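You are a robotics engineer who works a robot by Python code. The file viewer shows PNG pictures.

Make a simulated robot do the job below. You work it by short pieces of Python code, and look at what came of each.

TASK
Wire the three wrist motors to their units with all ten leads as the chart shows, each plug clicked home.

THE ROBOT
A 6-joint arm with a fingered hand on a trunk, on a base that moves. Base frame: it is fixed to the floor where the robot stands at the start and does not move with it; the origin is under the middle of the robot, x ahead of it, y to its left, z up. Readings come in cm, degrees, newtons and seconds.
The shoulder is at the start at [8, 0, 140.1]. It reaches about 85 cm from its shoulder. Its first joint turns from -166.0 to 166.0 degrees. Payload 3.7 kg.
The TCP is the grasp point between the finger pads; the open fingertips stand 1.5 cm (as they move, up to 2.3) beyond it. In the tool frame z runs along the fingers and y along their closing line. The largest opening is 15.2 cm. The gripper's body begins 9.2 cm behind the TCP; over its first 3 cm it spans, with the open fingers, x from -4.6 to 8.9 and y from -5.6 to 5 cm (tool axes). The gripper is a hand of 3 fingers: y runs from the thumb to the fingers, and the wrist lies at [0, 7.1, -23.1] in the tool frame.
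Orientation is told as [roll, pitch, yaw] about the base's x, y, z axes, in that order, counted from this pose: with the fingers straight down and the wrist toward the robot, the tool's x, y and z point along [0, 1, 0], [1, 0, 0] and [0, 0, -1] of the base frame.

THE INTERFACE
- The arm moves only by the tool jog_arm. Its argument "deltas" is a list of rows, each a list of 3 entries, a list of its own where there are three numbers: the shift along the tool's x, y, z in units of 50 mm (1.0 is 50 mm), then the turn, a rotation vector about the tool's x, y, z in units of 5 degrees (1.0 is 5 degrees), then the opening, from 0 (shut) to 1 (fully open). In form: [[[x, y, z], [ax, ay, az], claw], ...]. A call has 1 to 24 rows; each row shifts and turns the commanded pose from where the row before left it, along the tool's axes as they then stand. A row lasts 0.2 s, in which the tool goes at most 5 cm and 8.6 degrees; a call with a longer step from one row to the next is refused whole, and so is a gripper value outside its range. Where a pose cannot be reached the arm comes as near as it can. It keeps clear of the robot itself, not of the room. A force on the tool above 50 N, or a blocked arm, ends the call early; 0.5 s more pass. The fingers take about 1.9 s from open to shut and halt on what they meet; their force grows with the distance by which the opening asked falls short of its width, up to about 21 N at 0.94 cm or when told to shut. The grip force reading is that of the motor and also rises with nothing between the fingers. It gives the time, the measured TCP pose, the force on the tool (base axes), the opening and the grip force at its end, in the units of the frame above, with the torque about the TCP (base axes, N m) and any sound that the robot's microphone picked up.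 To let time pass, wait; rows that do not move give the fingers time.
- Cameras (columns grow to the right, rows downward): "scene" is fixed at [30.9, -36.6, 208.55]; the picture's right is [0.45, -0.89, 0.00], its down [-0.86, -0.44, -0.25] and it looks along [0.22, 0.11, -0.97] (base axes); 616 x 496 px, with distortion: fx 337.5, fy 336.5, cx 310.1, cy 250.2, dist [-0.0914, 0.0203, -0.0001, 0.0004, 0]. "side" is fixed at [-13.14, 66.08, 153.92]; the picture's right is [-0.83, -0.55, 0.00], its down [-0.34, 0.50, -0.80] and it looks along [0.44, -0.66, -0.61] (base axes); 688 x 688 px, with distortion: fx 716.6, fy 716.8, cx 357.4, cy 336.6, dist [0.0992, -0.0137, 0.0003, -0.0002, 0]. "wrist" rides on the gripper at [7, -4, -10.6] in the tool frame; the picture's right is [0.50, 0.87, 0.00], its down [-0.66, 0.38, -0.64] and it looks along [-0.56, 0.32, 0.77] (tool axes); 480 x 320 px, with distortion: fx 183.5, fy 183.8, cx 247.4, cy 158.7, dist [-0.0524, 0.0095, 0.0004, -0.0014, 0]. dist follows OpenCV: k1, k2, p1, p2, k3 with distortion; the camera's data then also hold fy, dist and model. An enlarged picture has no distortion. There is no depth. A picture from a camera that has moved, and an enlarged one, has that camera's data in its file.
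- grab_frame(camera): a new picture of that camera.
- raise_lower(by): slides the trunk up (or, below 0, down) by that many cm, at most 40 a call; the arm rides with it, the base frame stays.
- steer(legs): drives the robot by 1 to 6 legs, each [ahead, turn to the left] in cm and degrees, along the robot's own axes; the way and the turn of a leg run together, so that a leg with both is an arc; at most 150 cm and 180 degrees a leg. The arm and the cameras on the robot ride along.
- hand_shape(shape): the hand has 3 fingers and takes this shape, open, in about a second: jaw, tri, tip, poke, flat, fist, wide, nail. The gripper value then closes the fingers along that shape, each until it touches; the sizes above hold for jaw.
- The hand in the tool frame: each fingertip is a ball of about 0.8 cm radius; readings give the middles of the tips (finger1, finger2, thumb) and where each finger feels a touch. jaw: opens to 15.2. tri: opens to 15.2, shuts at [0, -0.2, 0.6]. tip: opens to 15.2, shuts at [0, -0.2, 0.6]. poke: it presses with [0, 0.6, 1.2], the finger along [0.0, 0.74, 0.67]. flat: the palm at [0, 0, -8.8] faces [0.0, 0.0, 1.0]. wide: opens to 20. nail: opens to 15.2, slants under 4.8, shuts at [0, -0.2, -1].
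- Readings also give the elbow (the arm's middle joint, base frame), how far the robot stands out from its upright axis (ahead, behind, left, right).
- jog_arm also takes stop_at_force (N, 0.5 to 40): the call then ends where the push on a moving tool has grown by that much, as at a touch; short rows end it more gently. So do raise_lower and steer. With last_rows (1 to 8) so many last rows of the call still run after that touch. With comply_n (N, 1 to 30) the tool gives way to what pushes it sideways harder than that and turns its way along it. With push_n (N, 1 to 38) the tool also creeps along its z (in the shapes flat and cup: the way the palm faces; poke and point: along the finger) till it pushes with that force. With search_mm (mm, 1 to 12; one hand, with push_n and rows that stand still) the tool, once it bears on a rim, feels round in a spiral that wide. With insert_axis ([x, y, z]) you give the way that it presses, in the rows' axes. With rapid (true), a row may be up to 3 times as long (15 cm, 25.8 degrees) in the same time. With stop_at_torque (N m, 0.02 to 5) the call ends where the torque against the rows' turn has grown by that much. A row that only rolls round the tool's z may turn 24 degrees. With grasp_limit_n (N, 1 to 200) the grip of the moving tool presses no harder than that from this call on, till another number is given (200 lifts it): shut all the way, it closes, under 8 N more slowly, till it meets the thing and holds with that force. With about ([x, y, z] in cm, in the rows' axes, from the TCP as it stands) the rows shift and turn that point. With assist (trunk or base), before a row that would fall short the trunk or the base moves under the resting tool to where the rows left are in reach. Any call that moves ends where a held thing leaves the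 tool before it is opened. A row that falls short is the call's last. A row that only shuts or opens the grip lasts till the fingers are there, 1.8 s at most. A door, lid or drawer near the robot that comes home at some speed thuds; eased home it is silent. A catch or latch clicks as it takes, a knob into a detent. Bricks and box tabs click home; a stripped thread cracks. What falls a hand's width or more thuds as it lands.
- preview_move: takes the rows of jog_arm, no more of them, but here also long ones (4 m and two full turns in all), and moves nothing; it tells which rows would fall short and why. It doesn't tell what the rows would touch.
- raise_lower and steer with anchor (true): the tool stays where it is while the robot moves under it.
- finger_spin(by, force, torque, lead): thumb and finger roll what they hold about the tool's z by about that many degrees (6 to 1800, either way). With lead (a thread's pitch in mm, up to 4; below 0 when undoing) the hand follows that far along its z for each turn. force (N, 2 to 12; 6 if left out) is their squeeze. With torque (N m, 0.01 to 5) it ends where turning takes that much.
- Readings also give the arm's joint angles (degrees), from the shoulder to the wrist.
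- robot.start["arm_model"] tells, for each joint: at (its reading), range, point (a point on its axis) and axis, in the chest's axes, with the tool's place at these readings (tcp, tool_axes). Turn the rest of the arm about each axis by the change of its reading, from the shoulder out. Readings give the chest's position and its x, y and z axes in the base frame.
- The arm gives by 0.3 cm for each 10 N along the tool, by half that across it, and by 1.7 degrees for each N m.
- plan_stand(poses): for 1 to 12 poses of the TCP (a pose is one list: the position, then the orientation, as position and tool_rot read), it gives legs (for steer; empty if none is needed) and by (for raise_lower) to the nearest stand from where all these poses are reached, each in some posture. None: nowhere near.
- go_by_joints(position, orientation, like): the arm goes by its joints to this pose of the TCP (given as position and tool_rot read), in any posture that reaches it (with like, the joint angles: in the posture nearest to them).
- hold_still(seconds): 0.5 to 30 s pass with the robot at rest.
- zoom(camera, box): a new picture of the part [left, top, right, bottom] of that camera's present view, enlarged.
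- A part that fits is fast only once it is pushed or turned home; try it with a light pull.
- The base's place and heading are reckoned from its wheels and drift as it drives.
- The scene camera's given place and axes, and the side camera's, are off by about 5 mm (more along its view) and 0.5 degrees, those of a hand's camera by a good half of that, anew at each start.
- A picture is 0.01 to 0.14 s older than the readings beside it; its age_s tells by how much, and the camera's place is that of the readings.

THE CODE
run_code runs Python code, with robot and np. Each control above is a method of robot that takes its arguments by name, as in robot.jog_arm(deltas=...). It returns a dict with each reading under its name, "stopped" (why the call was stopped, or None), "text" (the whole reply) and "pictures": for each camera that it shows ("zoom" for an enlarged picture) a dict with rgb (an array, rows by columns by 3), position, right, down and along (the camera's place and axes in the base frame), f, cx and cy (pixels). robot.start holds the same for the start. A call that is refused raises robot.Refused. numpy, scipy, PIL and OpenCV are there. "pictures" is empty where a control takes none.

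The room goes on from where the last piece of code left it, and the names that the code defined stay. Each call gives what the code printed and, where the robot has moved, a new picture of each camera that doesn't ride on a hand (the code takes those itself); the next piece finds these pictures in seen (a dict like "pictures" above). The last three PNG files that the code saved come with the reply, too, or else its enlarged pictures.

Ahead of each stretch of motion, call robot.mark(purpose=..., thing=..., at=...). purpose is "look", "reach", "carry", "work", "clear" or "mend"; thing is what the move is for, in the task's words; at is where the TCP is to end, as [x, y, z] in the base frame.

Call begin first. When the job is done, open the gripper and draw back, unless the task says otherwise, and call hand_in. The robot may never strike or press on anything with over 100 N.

Request:
begin()

```text
The code runs in /workdir/runs/start0.
time: 0.0
position: [-0.81, -57.71, 112.88]
tool_rot: [0.0, 0.0, 0.1]
force: [-0.7, 0.3, 0.7]
moment: [0.01, -0.02, -0.02]
finger_gap: 15.19
finger_force: 0.0
shape: jaw
fingertips: [[7.33, 4.17, 0.61], [-7.29, 4.19, 0.54], [0.03, -8.44, 0.6]]
joint angles: [91.8, 64.4, 0.0, 49.7, -42.2, -107.1, -107.3]
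elbow: [6.75, -32.16, 128.53]
trunk travel left (down, up): [-76.2, 7.8]
robot x, y, heading: [0.32, -0.27, -0.0]
stands out: [26.8, 26.8, 30.4, 66.1]
chest position: [0.06, 0.01, 140.04]
chest axes: [[1.0, 0.0, 0.0], [0.0, 1.0, 0.0002], [0.0, -0.0002, 1.0]]
at 0 s; pictures: scene, side
```

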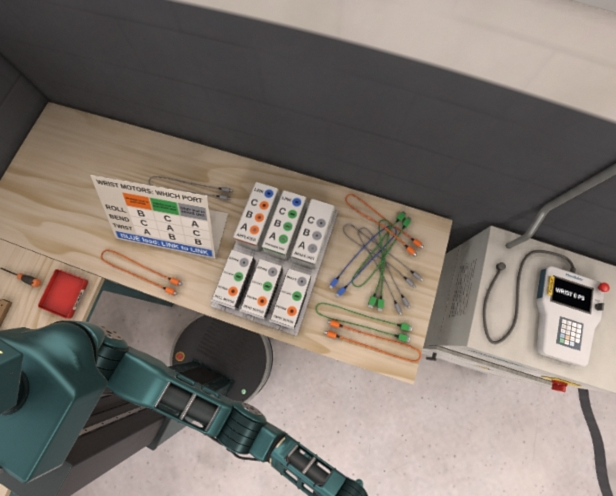

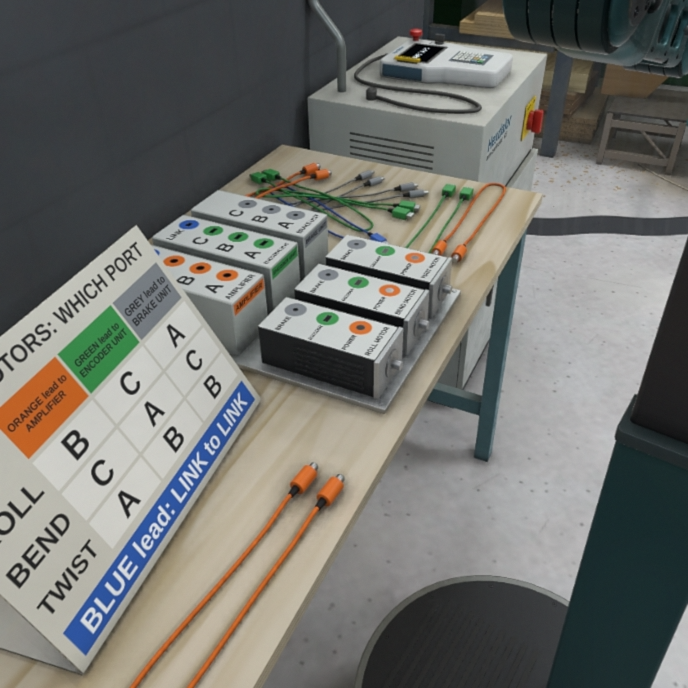

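```python
from PIL import Image
import cv2, json
print(robot.start.keys())
print(robot.start['arm_model'])
def save(p,name): Image.fromarray(p['rgb']).save(name)
for k,v in robot.start['pictures'].items(): print(k,{a:b for a,b in v.items() if a!='rgb'})
r=robot.zoom(camera='scene',box=[200,165,350,345]); z1=r['pictures']['zoom']; save(z1,'a.png'); print({a:b for a,b in z1.items() if a!='rgb'}, z1['rgb'].shape)
r=robot.zoom(camera='scene',box=[300,180,450,370]); z2=r['pictures']['zoom']; save(z2,'b.png')
r=robot.zoom(camera='scene',box=[80,150,250,310]); z3=r['pictures']['zoom']; save(z3,'c.png')
```

```text
dict_keys(['stopped', 'text', 'time', 'position', 'tool_rot', 'force', 'moment', 'finger_gap', 'finger_force', 'shape', 'fingertips', 'joint angles', 'elbow', 'trunk travel left (down, up)', 'robot x, y, heading', 'stands out', 'chest position', 'chest axes', 'pictures', 'arm_model'])
{'at': [91.83, 64.43, 0.0, 49.65, -42.19, -107.08, -107.31], 'range': [[-164.0, 164.0], [-66.0, 124.0], [0.0, 0.0], [2.0, 147.0], [-164.0, 164.0], [-115.0, 55.0], [-172.0, 172.0]], 'point': [[8.01, 0.03, 9.83], [8.01, 0.03, 0.01], [7.71, -9.2, -4.41], [6.97, -32.26, -11.56], [6.68, -41.33, -11.34], [6.17, -57.56, -4.07], [1.67, -57.57, -9.44]], 'axis': [[0.0, -0.0002, -1.0], [-0.9995, 0.0319, 0.0], [0.0, 0.0, 0.0], [-0.9995, 0.0319, 0.0], [-0.0291, -0.9124, 0.4083], [-0.7317, 0.2977, 0.6131], [-0.6424, -0.0004, -0.7664]], 'slides': [False, False, False, False, False, False, False], 'tcp': [-0.89, -57.58, -27.13], 'tool_axes': [[-0.0001, 1.0, -0.0004], [1.0, 0.0001, 0.0005], [0.0005, -0.0004, -1.0]]}
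scene {'position': array([ 30.9 , -36.6 , 208.55]), 'right': array([ 0.4521, -0.892 ,  0.    ]), 'down': array([-0.8637, -0.4377, -0.2498]), 'along': array([ 0.2228,  0.1129, -0.9683]), 'f': 337.5, 'cx': 310.1, 'cy': 250.2, 'fy': 336.5, 'dist': array([-0.0914,  0.0203, -0.0001,  0.0004,  0.    ]), 'model': 'radial', 'age_s': 0.025}
wrist {'position': array([ -5.06, -50.67, 123.6 ]), 'right': array([ 0.8657,  0.5006, -0.0014]), 'down': array([ 0.3834, -0.6614,  0.6446]), 'along': array([ 0.3218, -0.5586, -0.7645]), 'f': 183.5, 'cx': 247.4, 'cy': 158.7, 'fy': 183.8, 'dist': array([-0.0524,  0.0095,  0.0004, -0.0014,  0.    ]), 'model': 'radial', 'age_s': 0.05}
side {'position': array([-13.14,  66.08, 153.92]), 'right': array([-0.8324, -0.5541,  0.    ]), 'down': array([-0.3359,  0.5045, -0.7954]), 'along': array([ 0.4408, -0.6621, -0.6061]), 'f': 716.6, 'cx': 357.4, 'cy': 336.6, 'fy': 716.8, 'dist': array([ 0.0992, -0.0137,  0.0003, -0.0002,  0.    ]), 'model': 'radial', 'age_s': 0.035}
{'position': array([ 30.9 , -36.6 , 208.55]), 'right': array([ 0.4521, -0.892 ,  0.    ]), 'down': array([-0.8637, -0.4377, -0.2498]), 'along': array([ 0.2228,  0.1129, -0.9683]), 'f': 919.8, 'cx': 405.8, 'cy': 236.6, 'age_s': 0.025} (500, 616, 3)
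at 0 s; pictures: a.png, b.png, c.png
```

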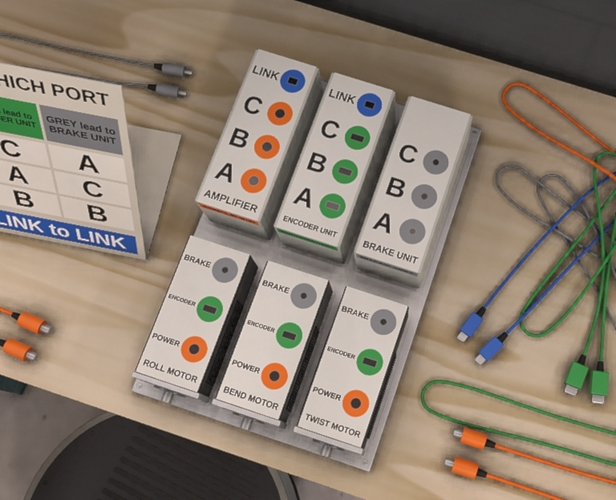

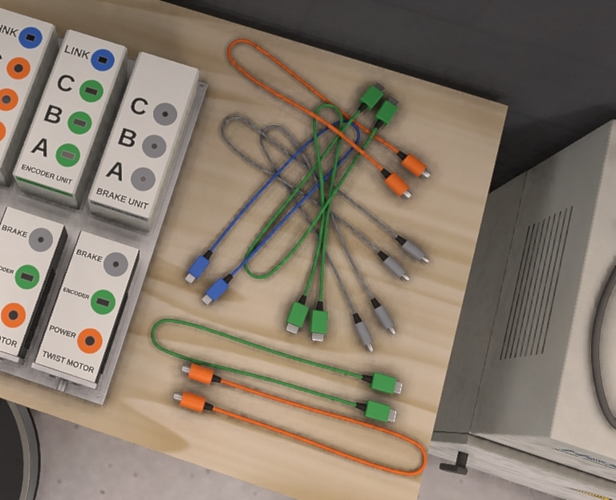

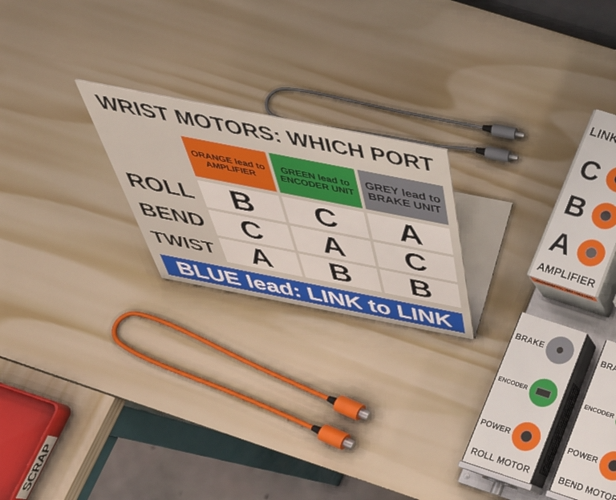

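```python
def zoom(cam,box,name=None):
    r=robot.zoom(camera=cam,box=box); p=r['pictures']['zoom']
    if name: save(p,name)
    return p
s1=zoom('side',[240,220,470,420],'a.png')
s2=zoom('side',[140,170,340,340],'b.png')
s3=zoom('side',[260,440,375,540],'c.png')
print(s1['rgb'].shape,s2['rgb'].shape,s3['rgb'].shape)
```

```text
(688, 688, 3) (688, 688, 3) (688, 688, 3)
at 0 s; pictures: a.png, b.png, c.png
```

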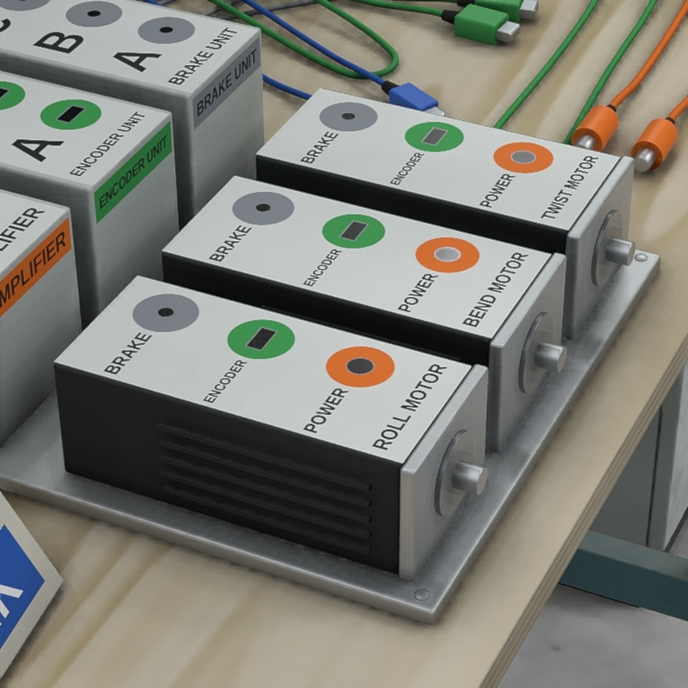

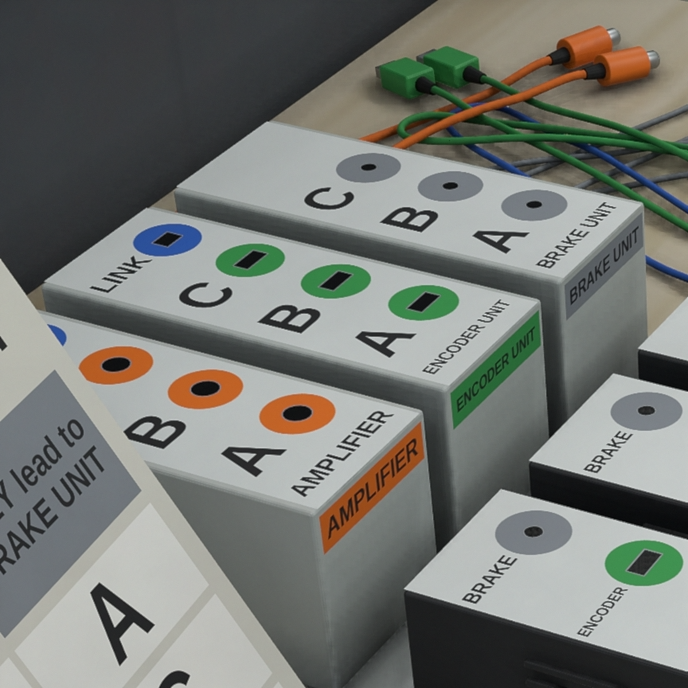

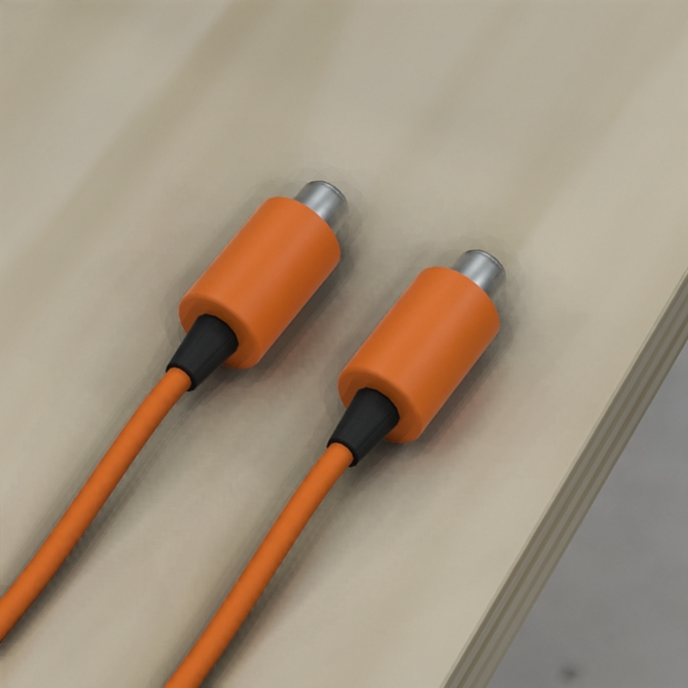

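```python
s4=zoom('side',[230,140,380,250],'a.png')
s5=zoom('side',[350,160,520,280],'b.png')
z4=zoom('scene',[325,185,435,275],'c.png')
```

```text
at 0 s; pictures: a.png, b.png, c.png
```

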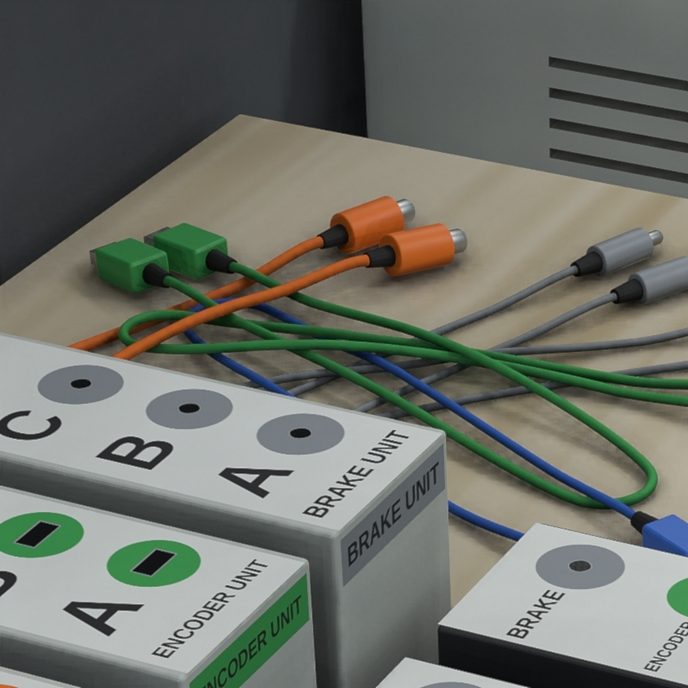

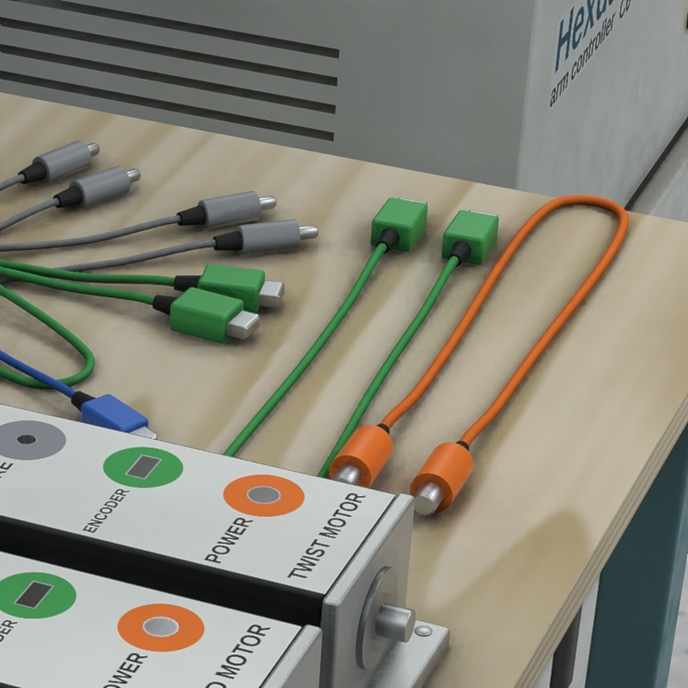

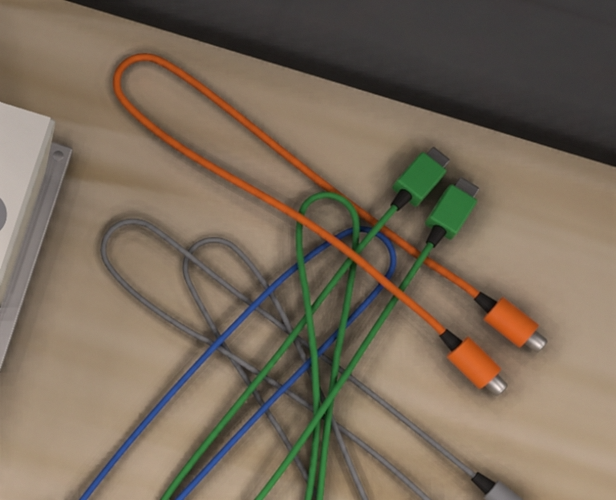

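```python
np.set_printoptions(precision=2,suppress=True,linewidth=160)
from scipy.spatial.transform import Rotation as Rot
from scipy.optimize import least_squares
def camR(p): return np.array([p['right'],p['down'],p['along']],float)
def Kof(p): return np.array([[p['f'],0,p['cx']],[0,p.get('fy',p['f']),p['cy']],[0,0,1.]])
def ray(p,uv):
    d=np.array(p.get('dist',np.zeros(5)),float)
    xy=cv2.undistortPointsIter(np.array([[uv]],float),Kof(p),d,None,None,(cv2.TERM_CRITERIA_COUNT|cv2.TERM_CRITERIA_EPS,50,1e-9))[0,0]
    v=camR(p).T@np.array([xy[0],xy[1],1.]); return np.array(p['position'],float),v/np.linalg.norm(v)
def proj(p,X):
    X=np.atleast_2d(np.array(X,float)); c=(X-np.array(p['position']))@camR(p).T
    d=np.array(p.get('dist',np.zeros(5)),float)
    o=cv2.projectPoints(c.reshape(-1,1,3),np.zeros(3),np.zeros(3),Kof(p),d)[0].reshape(-1,2)
    return o if len(o)>1 else o[0]
def onz(p,uv,z):
    o,v=ray(p,uv); return o+v*(z-o[2])/v[2]
def tri(*obs):
    A=np.zeros((3,3));b=np.zeros(3);rs=[]
    for p,uv in obs:
        o,v=ray(p,uv); M=np.eye(3)-np.outer(v,v); A+=M;b+=M@o; rs.append((o,M))
    X=np.linalg.solve(A,b); return X,[round(float(np.linalg.norm(M@(X-o))),2) for o,M in rs]
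pts={'roll_brake':((225,270),s1,(166,313)),'roll_enc':((209,309),s1,(262,339)),'roll_pow':((194,349),s1,(360,367)),
'bend_brake':((303,296),s1,(263,208)),'bend_enc':((289,335),s1,(354,231)),'bend_pow':((274,376),s1,(447,255)),
'twist_brake':((383,321),s1,(348,116)),'twist_enc':((370,362),s1,(434,136)),'twist_pow':((356,403),s1,(523,157)),
'ampA':((253,181),s2,(297,413)),'ampB':((267,147),s2,(205,388)),'ampC':((280,113),s2,(116,365)),
'encA':((332,206),s2,(424,302)),'encB':((345,171),s2,(335,281)),'encC':((357,138),s2,(250,260)),'encL':((369,105),s2,(167,240)),
'brkA':((412,231),s2,(534,204)),'brkB':((424,196),s2,(450,186)),'brkC':((435,162),s2,(368,167))}
S0={}
for k,(a,s,b) in pts.items():
    X,e=tri((z1,a),(s,b)); S0[k]=X; print(k,X,e)
print('orange L',tri((z3,(348,407)),(s3,(260,282))),tri((z3,(333,437)),(s3,(419,355))))
print('orange pile',tri((z4,(512,323)),(s4,(367,223))),tri((z4,(474,364)),(s4,(418,249))))
print('green',tri((z2,(386,384)),(s5,(399,222))),tri((z2,(378,412)),(s5,(470,235))))
print('table corner',tri((z2,(508,105)),(s4,(240,115))))
```

```text
roll_brake [43.77 -3.45 90.77] [0.59, 0.59]
roll_enc [38.32 -4.22 90.88] [0.58, 0.58]
roll_pow [32.99 -5.08 90.81] [0.61, 0.61]
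bend_brake [ 45.37 -14.24  90.82] [0.62, 0.62]
bend_enc [ 40.04 -15.1   90.81] [0.57, 0.57]
bend_pow [ 34.62 -15.91  90.83] [0.61, 0.61]
twist_brake [ 47.11 -25.07  90.84] [0.55, 0.55]
twist_enc [ 41.71 -25.99  90.82] [0.61, 0.61]
twist_pow [ 36.32 -26.81  90.83] [0.59, 0.59]
ampA [55.49 -1.6  93.78] [0.61, 0.61]
ampB [60.45 -0.92 93.73] [0.6, 0.6]
ampC [65.41 -0.15 93.67] [0.53, 0.53]
encA [ 57.15 -12.47  93.76] [0.59, 0.59]
encB [ 62.16 -11.72  93.68] [0.57, 0.57]
encC [ 66.98 -10.96  93.68] [0.6, 0.6]
encL [ 71.87 -10.21  93.65] [0.59, 0.59]
brkA [ 58.84 -23.29  93.79] [0.58, 0.58]
brkB [ 63.78 -22.55  93.7 ] [0.56, 0.56]
brkC [ 68.61 -21.73  93.76] [0.58, 0.58]
orange L (array([26.14, 18.38, 84.25]), [0.57, 0.57]) (array([22.17, 18.05, 84.17]), [0.63, 0.63])
orange pile (array([ 81.48, -57.48,  83.97]), [0.64, 0.64]) (array([ 77.46, -56.25,  84.08]), [0.61, 0.61])
green (array([ 50.13, -66.17,  83.69]), [0.62, 0.62]) (array([ 46.09, -66.62,  83.84]), [0.62, 0.62])
table corner (array([ 97.32, -66.93,  82.79]), [0.53, 0.53])
at 0 s; pictures: none, as the robot has not moved
```

```python
r=robot.grab_frame(camera='wrist'); w=r['pictures']['wrist']
Image.fromarray(w['rgb']).resize((960,640),Image.LANCZOS).save('a.png')
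zoom('scene',[0,300,400,496],'b.png')
zoom('side',[400,0,688,288],'c.png')
print(r['text'])
print([m for m in dir(robot) if not m.startswith('_')])
```

```text
taken
['Refused', 'start']
at 0 s; pictures: a.png, b.png, c.png
```

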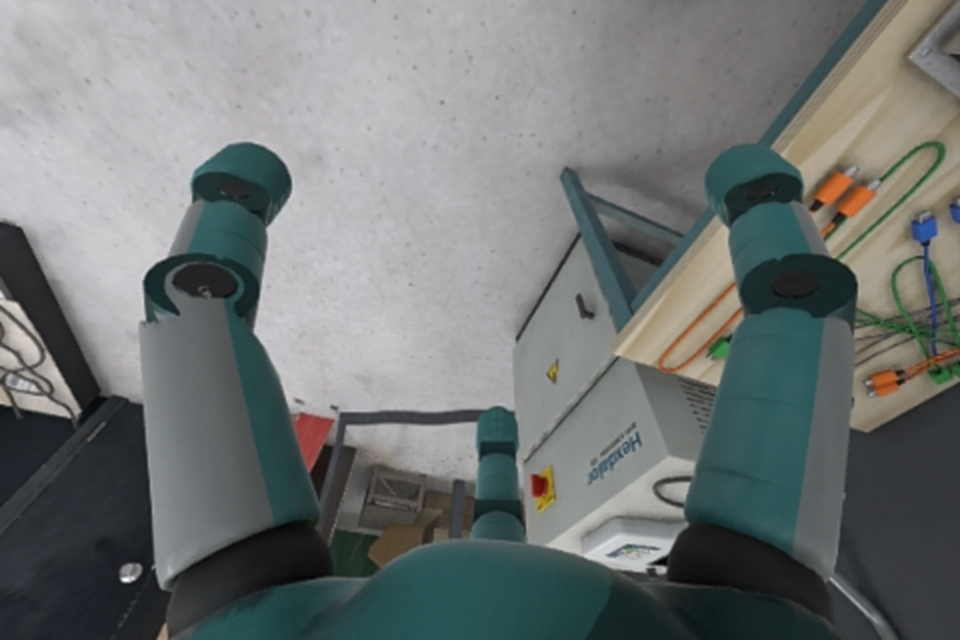

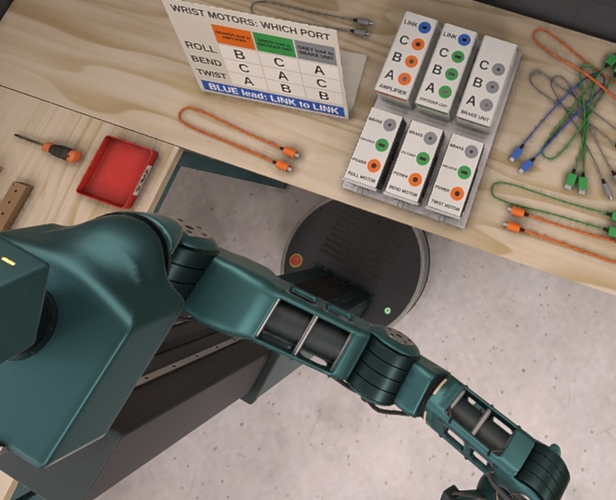

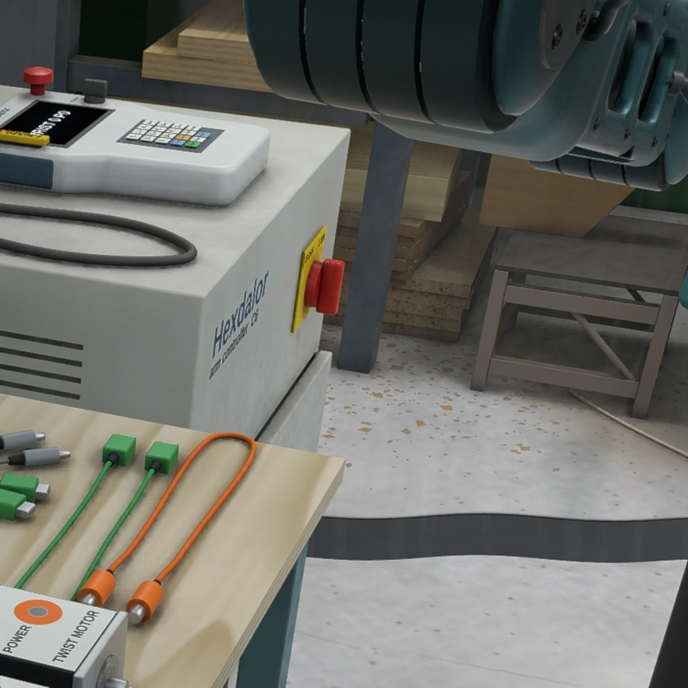

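```python
import time
R0=np.array([[0,1,0],[1,0,0],[0,0,-1.]]).T
def Rof(rpy): return Rot.from_euler('xyz',rpy,degrees=True).as_matrix()@R0
def rpyof(R): return Rot.from_matrix(R@R0.T).as_euler('xyz',degrees=True)
st=robot.start; Pt=np.array(st['position']); Rt=Rof(st['tool_rot'])
def intool(p,uv,P,R):
    o,v=ray(p,uv); return R.T@(o-P),R.T@v
az=np.radians(30); er=np.array([np.cos(az),np.sin(az),0]); et=np.array([np.sin(az),-np.cos(az),0])
for name,uv,off in [('j2',(795,285),1.0),('j3',(760,190),0.8),('tipend',(750,145),0),('base_in',(675,560),0),('base_out',(830,580),0.5),('prox_in',(690,490),0),('j2out',(858,290),0.5),('j2in',(740,290),0.3),('tipin',(705,180),0),('tipout',(803,185),0)]:
    o,v=intool(w,np.array(uv)/2,Pt,Rt); t=(off-o@et)/(v@et); X=o+t*v; print(name,round(X@er,2),round(X[2],2))
print('tip proj',proj(w,[Pt+Rt@np.array(t) for t in st['fingertips']])*2)
sc=robot.start['pictures']['scene']; sd=robot.start['pictures']['side']
for n,uv in [('near right corner',(415,382)),('far right',(452,220)),('far left',(48,102)),('near edge at 2nd table',(103,279)),('near edge mid',(260,336)),('2nd table edge',(80,330))]: print(n,onz(sc,uv,83))
print('chart top right',tri((z3,(447,150)),(sd,(137,226))),'bottom right',tri((z3,(474,337)),(sd,(260,401))),'bottom left',tri((z3,(162,280)),(sd,(85,672))))
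print('chart back foot',onz(z3,(512,202),83))
print('grey L',onz(z3,(503,131),83.8),onz(z3,(497,154),83.8),onz(z3,(266,100),83.3))
print('cabinet corner',tri((sc,(492,226)),(sd,(308,95))))
```

```text
j2 6.98 -5.18
j3 8.23 -1.55
tipend 9.87 2.29
base_in 3.16 -8.87
base_out 4.97 -9.52
prox_in 3.77 -7.88
j2out 7.95 -5.4
j2in 6.41 -4.11
tipin 7.98 1.46
tipout 9.57 -1.02
tip proj [[731.12 181.3 ]
 [497.85 420.76]
 [267.24 181.52]]
near right corner [ 33.3  -77.25  83.  ]
far right [ 96.6  -66.92  83.  ]
far left [ 68.39 120.28  83.  ]
near edge at 2nd table [12.99 44.69 83.  ]
near edge mid [ 22.76 -20.32  83.  ]
2nd table edge [-7.52 41.62 83.  ]
chart top right (array([ 55.34,  13.15, 108.97]), [0.45, 0.45]) bottom right (array([41.02,  9.33, 83.17]), [0.51, 0.51]) bottom left (array([29.28, 49.17, 83.97]), [0.65, 0.65])
chart back foot [58.76 14.08 83.  ]
grey L [66.83 20.   83.8 ] [63.59 19.01 83.8 ] [56.31 51.42 83.3 ]
cabinet corner (array([ 97.81, -79.29,  91.35]), [0.71, 0.71])
at 0 s; pictures: none, as the robot has not moved
```

```python
S0['ampL']=S0['ampC']+(S0['encL']-S0['encC'])
def zat(cam,X,half=None,name=None,full=None,uv=None):
    p=full if full is not None else {'scene':sc,'side':sd}[cam]
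    if uv is None: uv=proj(p,X)
    H,W=p['rgb'].shape[:2]
    if half is None: half=W/12
    hv=half*H/W
    u=np.clip(uv[0],half,W-half); v=np.clip(uv[1],hv,H-hv)
    return zoom(cam,[float(u-half),float(v-hv),float(u+half),float(v+hv)],name)
def ringfit(p,X,rad=1.65,dbg=False,minpts=30):
    # radial edge search on the plane z=X[2]; returns pixel of ring centre, radius, rms, n
    img=cv2.GaussianBlur(p['rgb'].astype(np.float32),(0,0),0.8)
    c=np.array(X,float).copy()
    ang=np.linspace(0,2*np.pi,90,endpoint=False)
    for it,wd in enumerate([0.8,0.45,0.3]):
        rr=np.linspace(rad-wd,rad+wd,61)
        P=c[None,None]+np.stack([np.outer(np.cos(ang),rr),np.outer(np.sin(ang),rr),np.zeros((90,61))],-1)
        uv=proj(p,P.reshape(-1,3)).reshape(90,61,2).astype(np.float32)
        v=cv2.remap(img,uv[...,0],uv[...,1],cv2.INTER_LINEAR).mean(-1)
        g=cv2.GaussianBlur(np.gradient(v,axis=1),(7,1),1.5)
        k=g[:,2:-2].argmax(1)+2; s=g[np.arange(90),k]
        ok=s>0.4*np.median(s)
        E=P[np.arange(90),k][ok][:,:2]
        f=least_squares(lambda q:np.linalg.norm(E-q[:2],axis=1)-q[2],[c[0],c[1],rad],loss='cauchy',f_scale=0.03)
        c[:2]=f.x[:2]
        if it>0: rad=f.x[2]
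    res=np.linalg.norm(E-c[:2],axis=1)-f.x[2]; n=int((abs(res)<0.06).sum())
    return proj(p,c),f.x[2],float(np.median(abs(res))),n
OBS=[]  # (name, cam, picture meta, uv)
def meta(p): return {k:v for k,v in p.items() if k!='rgb'}
for k in S0:
    out=[]
    for cam in ['scene','side']:
        if k=='ampL':
            if cam=='side': continue
            X=onz(z1,(292,81),93.7)
        else:
            a,s,b=pts[k]; X=onz(z1,a,S0[k][2]) if cam=='scene' else onz(s,b,S0[k][2])
        p=zat(cam,X); uv,r_,e,n=ringfit(p,X)
        OBS.append(dict(name=k,cam=cam,p=meta(p),uv=uv)); out.append((cam,round(r_,3),round(e,3),n,onz(p,uv,S0[k][2])[:2]))
    print(k,out)
print(p['f'],p['rgb'].shape)
AM=robot.start['arm_model']
q0=np.array(AM['at']); AP=np.array(AM['point']); AX=np.array(AM['axis']); JR=np.array(AM['range']); JI=[0,1,3,4,5,6]
for i in JI: AX[i]/=np.linalg.norm(AX[i])
T0=np.eye(4); T0[:3,:3]=np.array(AM['tool_axes']).T; T0[:3,3]=AM['tcp']
def rodr(a,t):
    K=np.array([[0,-a[2],a[1]],[a[2],0,-a[0]],[-a[1],a[0],0]]); return np.eye(3)+np.sin(t)*K+(1-np.cos(t))*K@K
def fk(q,all_=False):
    T=np.eye(4); pts_=[];axs=[]
    for i in JI:
        pts_.append(T[:3,:3]@AP[i]+T[:3,3]); axs.append(T[:3,:3]@AX[i])
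        R=rodr(AX[i],np.radians(q[i]-q0[i])); M=np.eye(4); M[:3,:3]=R; M[:3,3]=AP[i]-R@AP[i]; T=T@M
    T=T@T0
    return (T,np.array(pts_),np.array(axs)) if all_ else T
T,pp,aa=fk(np.zeros(7),True); print(T,pp,aa,sep='\n')
```

```text
roll_brake [('scene', np.float64(1.695), 0.01, 90, array([43.23, -3.77])), ('side', np.float64(1.696), 0.001, 90, array([44.44, -3.33]))]
roll_enc [('scene', np.float64(1.691), 0.009, 90, array([37.83, -4.6 ])), ('side', np.float64(1.692), 0.001, 90, array([38.97, -4.04]))]
roll_pow [('scene', np.float64(1.691), 0.008, 90, array([32.42, -5.39])), ('side', np.float64(1.694), 0.001, 90, array([33.6 , -4.94]))]
bend_brake [('scene', np.float64(1.691), 0.009, 90, array([ 44.88, -14.58])), ('side', np.float64(1.694), 0.001, 90, array([ 46.01, -14.1 ]))]
bend_enc [('scene', np.float64(1.691), 0.005, 90, array([ 39.5 , -15.42])), ('side', np.float64(1.695), 0.001, 90, array([ 40.64, -14.94]))]
bend_pow [('scene', np.float64(1.69), 0.01, 90, array([ 34.07, -16.23])), ('side', np.float64(1.695), 0.0, 90, array([ 35.22, -15.76]))]
twist_brake [('scene', np.float64(1.689), 0.005, 90, array([ 46.51, -25.41])), ('side', np.float64(1.695), 0.003, 90, array([ 47.64, -24.92]))]
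twist_enc [('scene', np.float64(1.689), 0.009, 90, array([ 41.14, -26.23])), ('side', np.float64(1.694), 0.001, 90, array([ 42.29, -25.79]))]
twist_pow [('scene', np.float64(1.688), 0.008, 90, array([ 35.72, -27.04])), ('side', np.float64(1.695), 0.0, 90, array([ 36.86, -26.61]))]
ampA [('scene', np.float64(1.686), 0.009, 90, array([55.05, -2.  ])), ('side', np.float64(1.691), 0.001, 90, array([56.15, -1.48]))]
ampB [('scene', np.float64(1.685), 0.008, 90, array([59.95, -1.25])), ('side', np.float64(1.69), 0.003, 90, array([61.13, -0.8 ]))]
ampC [('scene', np.float64(1.685), 0.008, 90, array([64.91, -0.5 ])), ('side', np.float64(1.689), 0.009, 85, array([66.11, -0.11]))]
encA [('scene', np.float64(1.687), 0.009, 90, array([ 56.67, -12.82])), ('side', np.float64(1.69), 0.003, 90, array([ 57.84, -12.35]))]
encB [('scene', np.float64(1.688), 0.009, 90, array([ 61.62, -12.08])), ('side', np.float64(1.695), 0.005, 90, array([ 62.82, -11.69]))]
encC [('scene', np.float64(1.686), 0.008, 90, array([ 66.52, -11.32])), ('side', np.float64(1.693), 0.001, 90, array([ 67.75, -10.94]))]
encL [('scene', np.float64(1.684), 0.008, 90, array([ 71.41, -10.57])), ('side', np.float64(1.694), 0.005, 90, array([ 72.68, -10.23]))]
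brkA [('scene', np.float64(1.687), 0.008, 90, array([ 58.32, -23.63])), ('side', np.float64(1.694), 0.002, 90, array([ 59.43, -23.14]))]
brkB [('scene', np.float64(1.687), 0.009, 90, array([ 63.24, -22.88])), ('side', np.float64(1.695), 0.008, 90, array([ 64.45, -22.52]))]
brkC [('scene', np.float64(1.686), 0.01, 90, array([ 68.13, -22.14])), ('side', np.float64(1.692), 0.001, 90, array([ 69.29, -21.68]))]
ampL [('scene', np.float64(1.687), 0.009, 90, array([69.78,  0.24]))]
1996.2 (500, 616, 3)
[[ -0.     0.77   0.64  17.42]
 [  1.     0.    -0.     0.  ]
 [ -0.     0.64  -0.77 -82.5 ]
 [  0.     0.     0.     1.  ]]
[[  8.01   0.03   9.83]
 [  8.01   0.03   0.01]
 [ 11.51   0.01 -34.13]
 [  8.01   0.01 -42.5 ]
 [  8.02   0.01 -60.29]
 [  8.02   0.01 -67.3 ]]
[[ 0. -0. -1.]
 [ 0. -1.  0.]
 [ 0. -1.  0.]
 [ 0. -0. -1.]
 [ 0. -1.  0.]
 [-0. -0. -1.]]
at 0 s; pictures: 050_zoom.png, 051_zoom.png, 052_zoom.png
```

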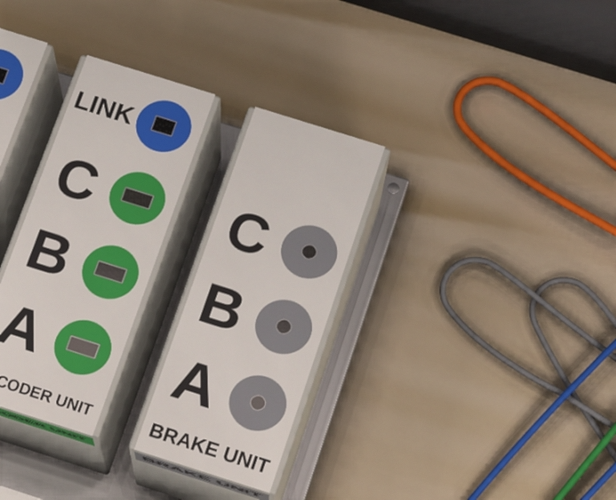

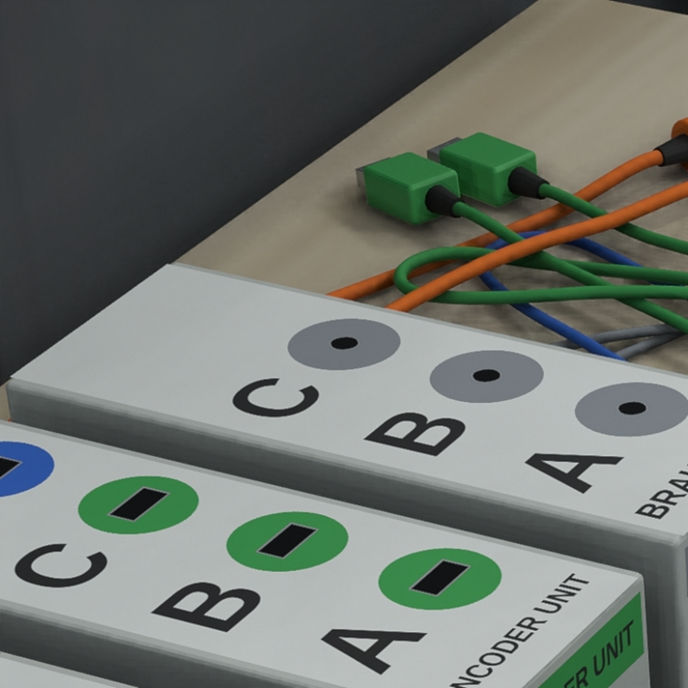

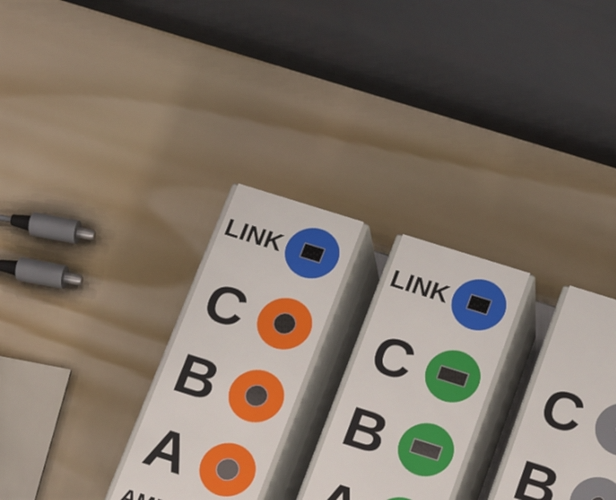

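```python
def up(p,box,k,name):
    im=Image.fromarray(p['rgb']).crop(box); im=im.resize((int(im.width*k),int(im.height*k)),Image.LANCZOS); im.save(name)
za=zat('scene',None,uv=(385,245)); zb=zat('scene',None,uv=(365,320)); zc=zat('side',None,uv=(295,200))
up(za,(90,30,560,480),2,'a.png'); up(zb,(0,0,616,500),1.5,'b.png'); up(zc,(0,100,688,500),1.6,'c.png')
```

```text
at 0 s; pictures: a.png, b.png, c.png
```

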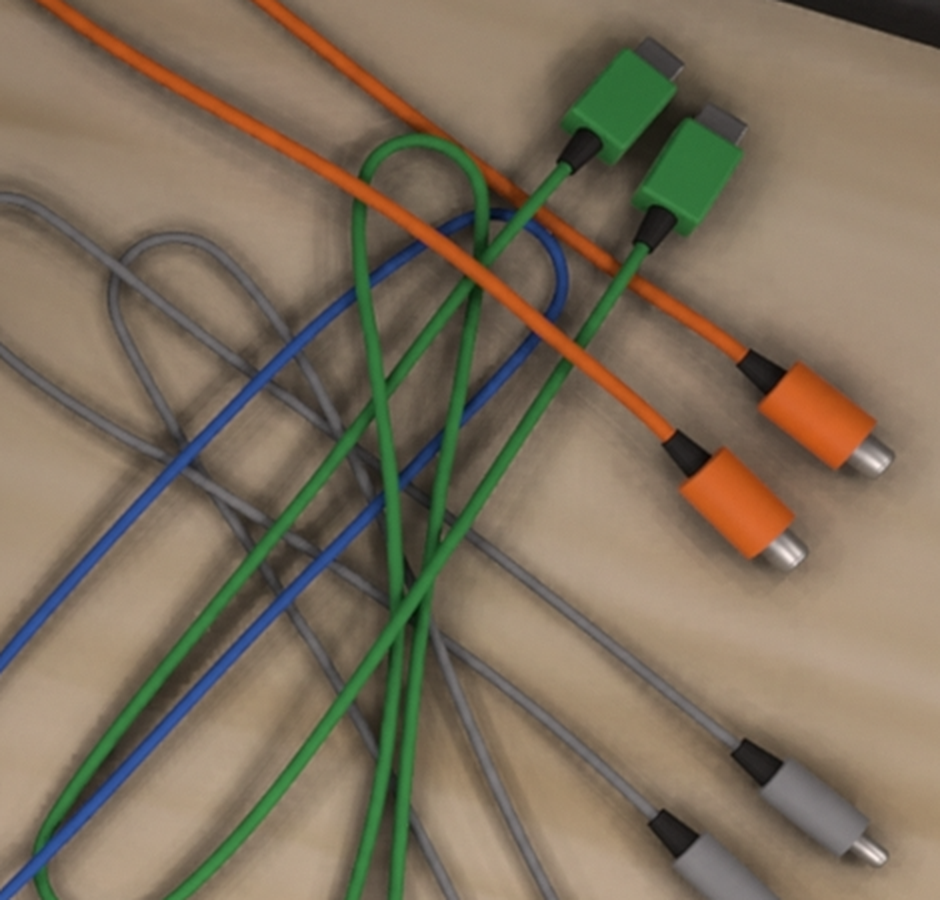

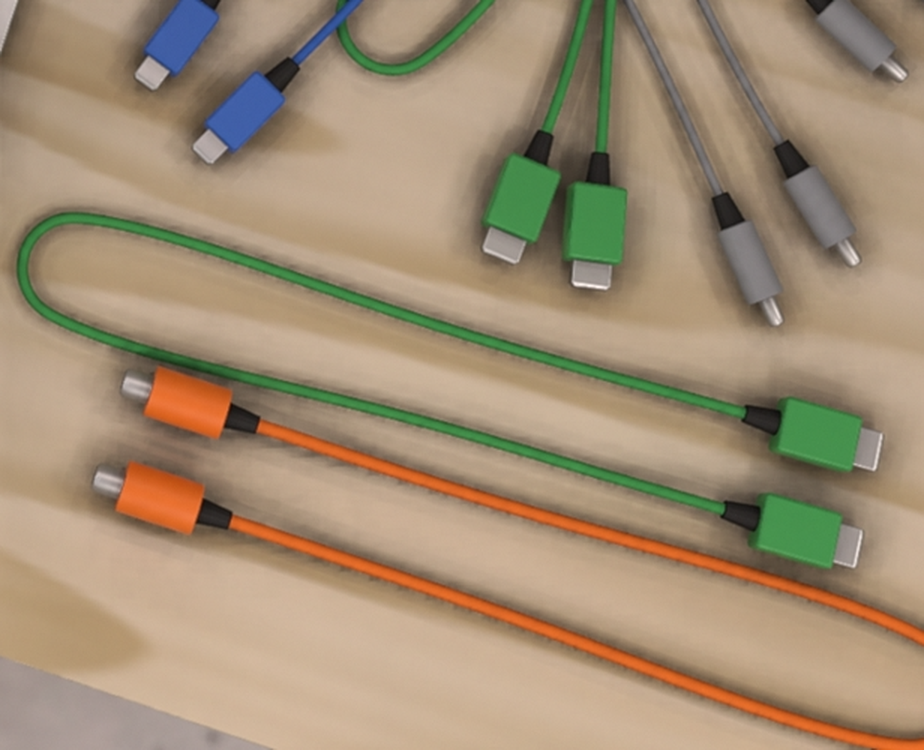

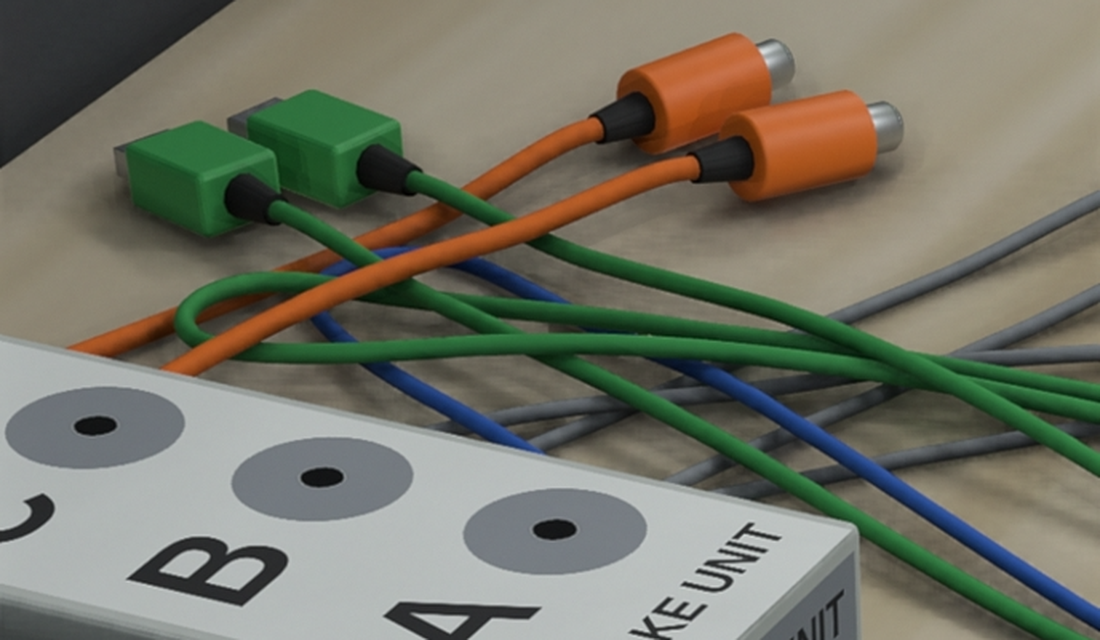

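```python
NAMES=list(S0.keys())
def grid(g):
    x,y,z,yaw,dx,dy,dz=g; c,s=np.cos(np.radians(yaw)),np.sin(np.radians(yaw)); L={}
    for n,j in [('roll',11),('bend',0),('twist',-11)]:
        for m,i in [('brake',5.5),('enc',0),('pow',-5.5)]: L[n+'_'+m]=(i,j,0)
    for n,j in [('amp',11),('enc',0),('brk',-11)]:
        for m,i in [('A',0),('B',5),('C',10),('L',15)]: L[n+m]=(dx+i,dy+j,dz)
    return {k:np.array([x+c*a-s*b,y+s*a+c*b,z+h]) for k,(a,b,h) in L.items() if k!='brkL'}
def corr(p,d):  # d: translation (camera axes) + rotation vector (deg, camera axes)
    q=dict(p); Rc=camR(p); q['position']=np.array(p['position'])+Rc.T@d[:3]
    Rn=Rot.from_rotvec(np.radians(d[3:6])).as_matrix()@Rc; q['right'],q['down'],q['along']=Rn; return q
def res0(x):
    G=grid(x[:7]); r=[]
    for o in OBS:
        d=x[7:13] if o['cam']=='scene' else x[13:19]
        r+=list((proj(corr(o['p'],d),G[o['name']])-o['uv'])/0.4)
    r+=list(x[7:19]/np.array([.5,.5,.8,.5,.5,.5]*2))
    return np.array(r)
f=least_squares(res0,[40,-15,90.8,8.8,17.5,0,3]+[0]*12)
print(f.x, np.sqrt(np.mean(f.fun[:-12]**2))*0.4, abs(f.fun[:-12]).max()*.4)
GP=f.x[:7].copy(); CC={'scene':f.x[7:13].copy(),'side':f.x[13:19].copy()}; SK=grid(GP)
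def cs(p): return corr(p,CC['scene'])
def cd(p): return corr(p,CC['side'])
print('orange L',tri((cs(z3),(348,407)),(cd(s3),(260,282))),tri((cs(z3),(333,437)),(cd(s3),(419,355))))
print('orange pile',tri((cs(z4),(512,323)),(cd(s4),(367,223))),tri((cs(z4),(474,364)),(cd(s4),(418,249))))
print('table corner',tri((cs(z2),(508,105)),(cd(s4),(240,115))))
ze=zat('side',None,uv=(420,205)); zf=zat('scene',None,uv=(170,285))
up(ze,(100,150,688,600),1.6,'a.png'); up(zf,(200,150,450,350),3.5,'b.png')
zg=zat('side',None,uv=(380,235)); up(zg,(200,150,600,450),2.2,'c.png')
```

```text
[ 40.68 -15.44  90.37   8.4   17.49  -0.     2.98   0.03  -0.21  -0.06  -0.34  -0.32  -0.18   0.19   0.09   0.01   0.02  -0.01  -0.2 ] 0.1811716384352413 0.5967290760074775
orange L (array([26.91, 18.21, 83.62]), [0.06, 0.06]) (array([22.91, 17.9 , 83.53]), [0.01, 0.01])
orange pile (array([ 82.36, -58.26,  83.49]), [0.06, 0.06]) (array([ 78.3 , -56.99,  83.59]), [0.03, 0.03])
table corner (array([ 98.34, -67.88,  82.3 ]), [0.05, 0.05])
at 0 s; pictures: a.png, b.png, c.png
```

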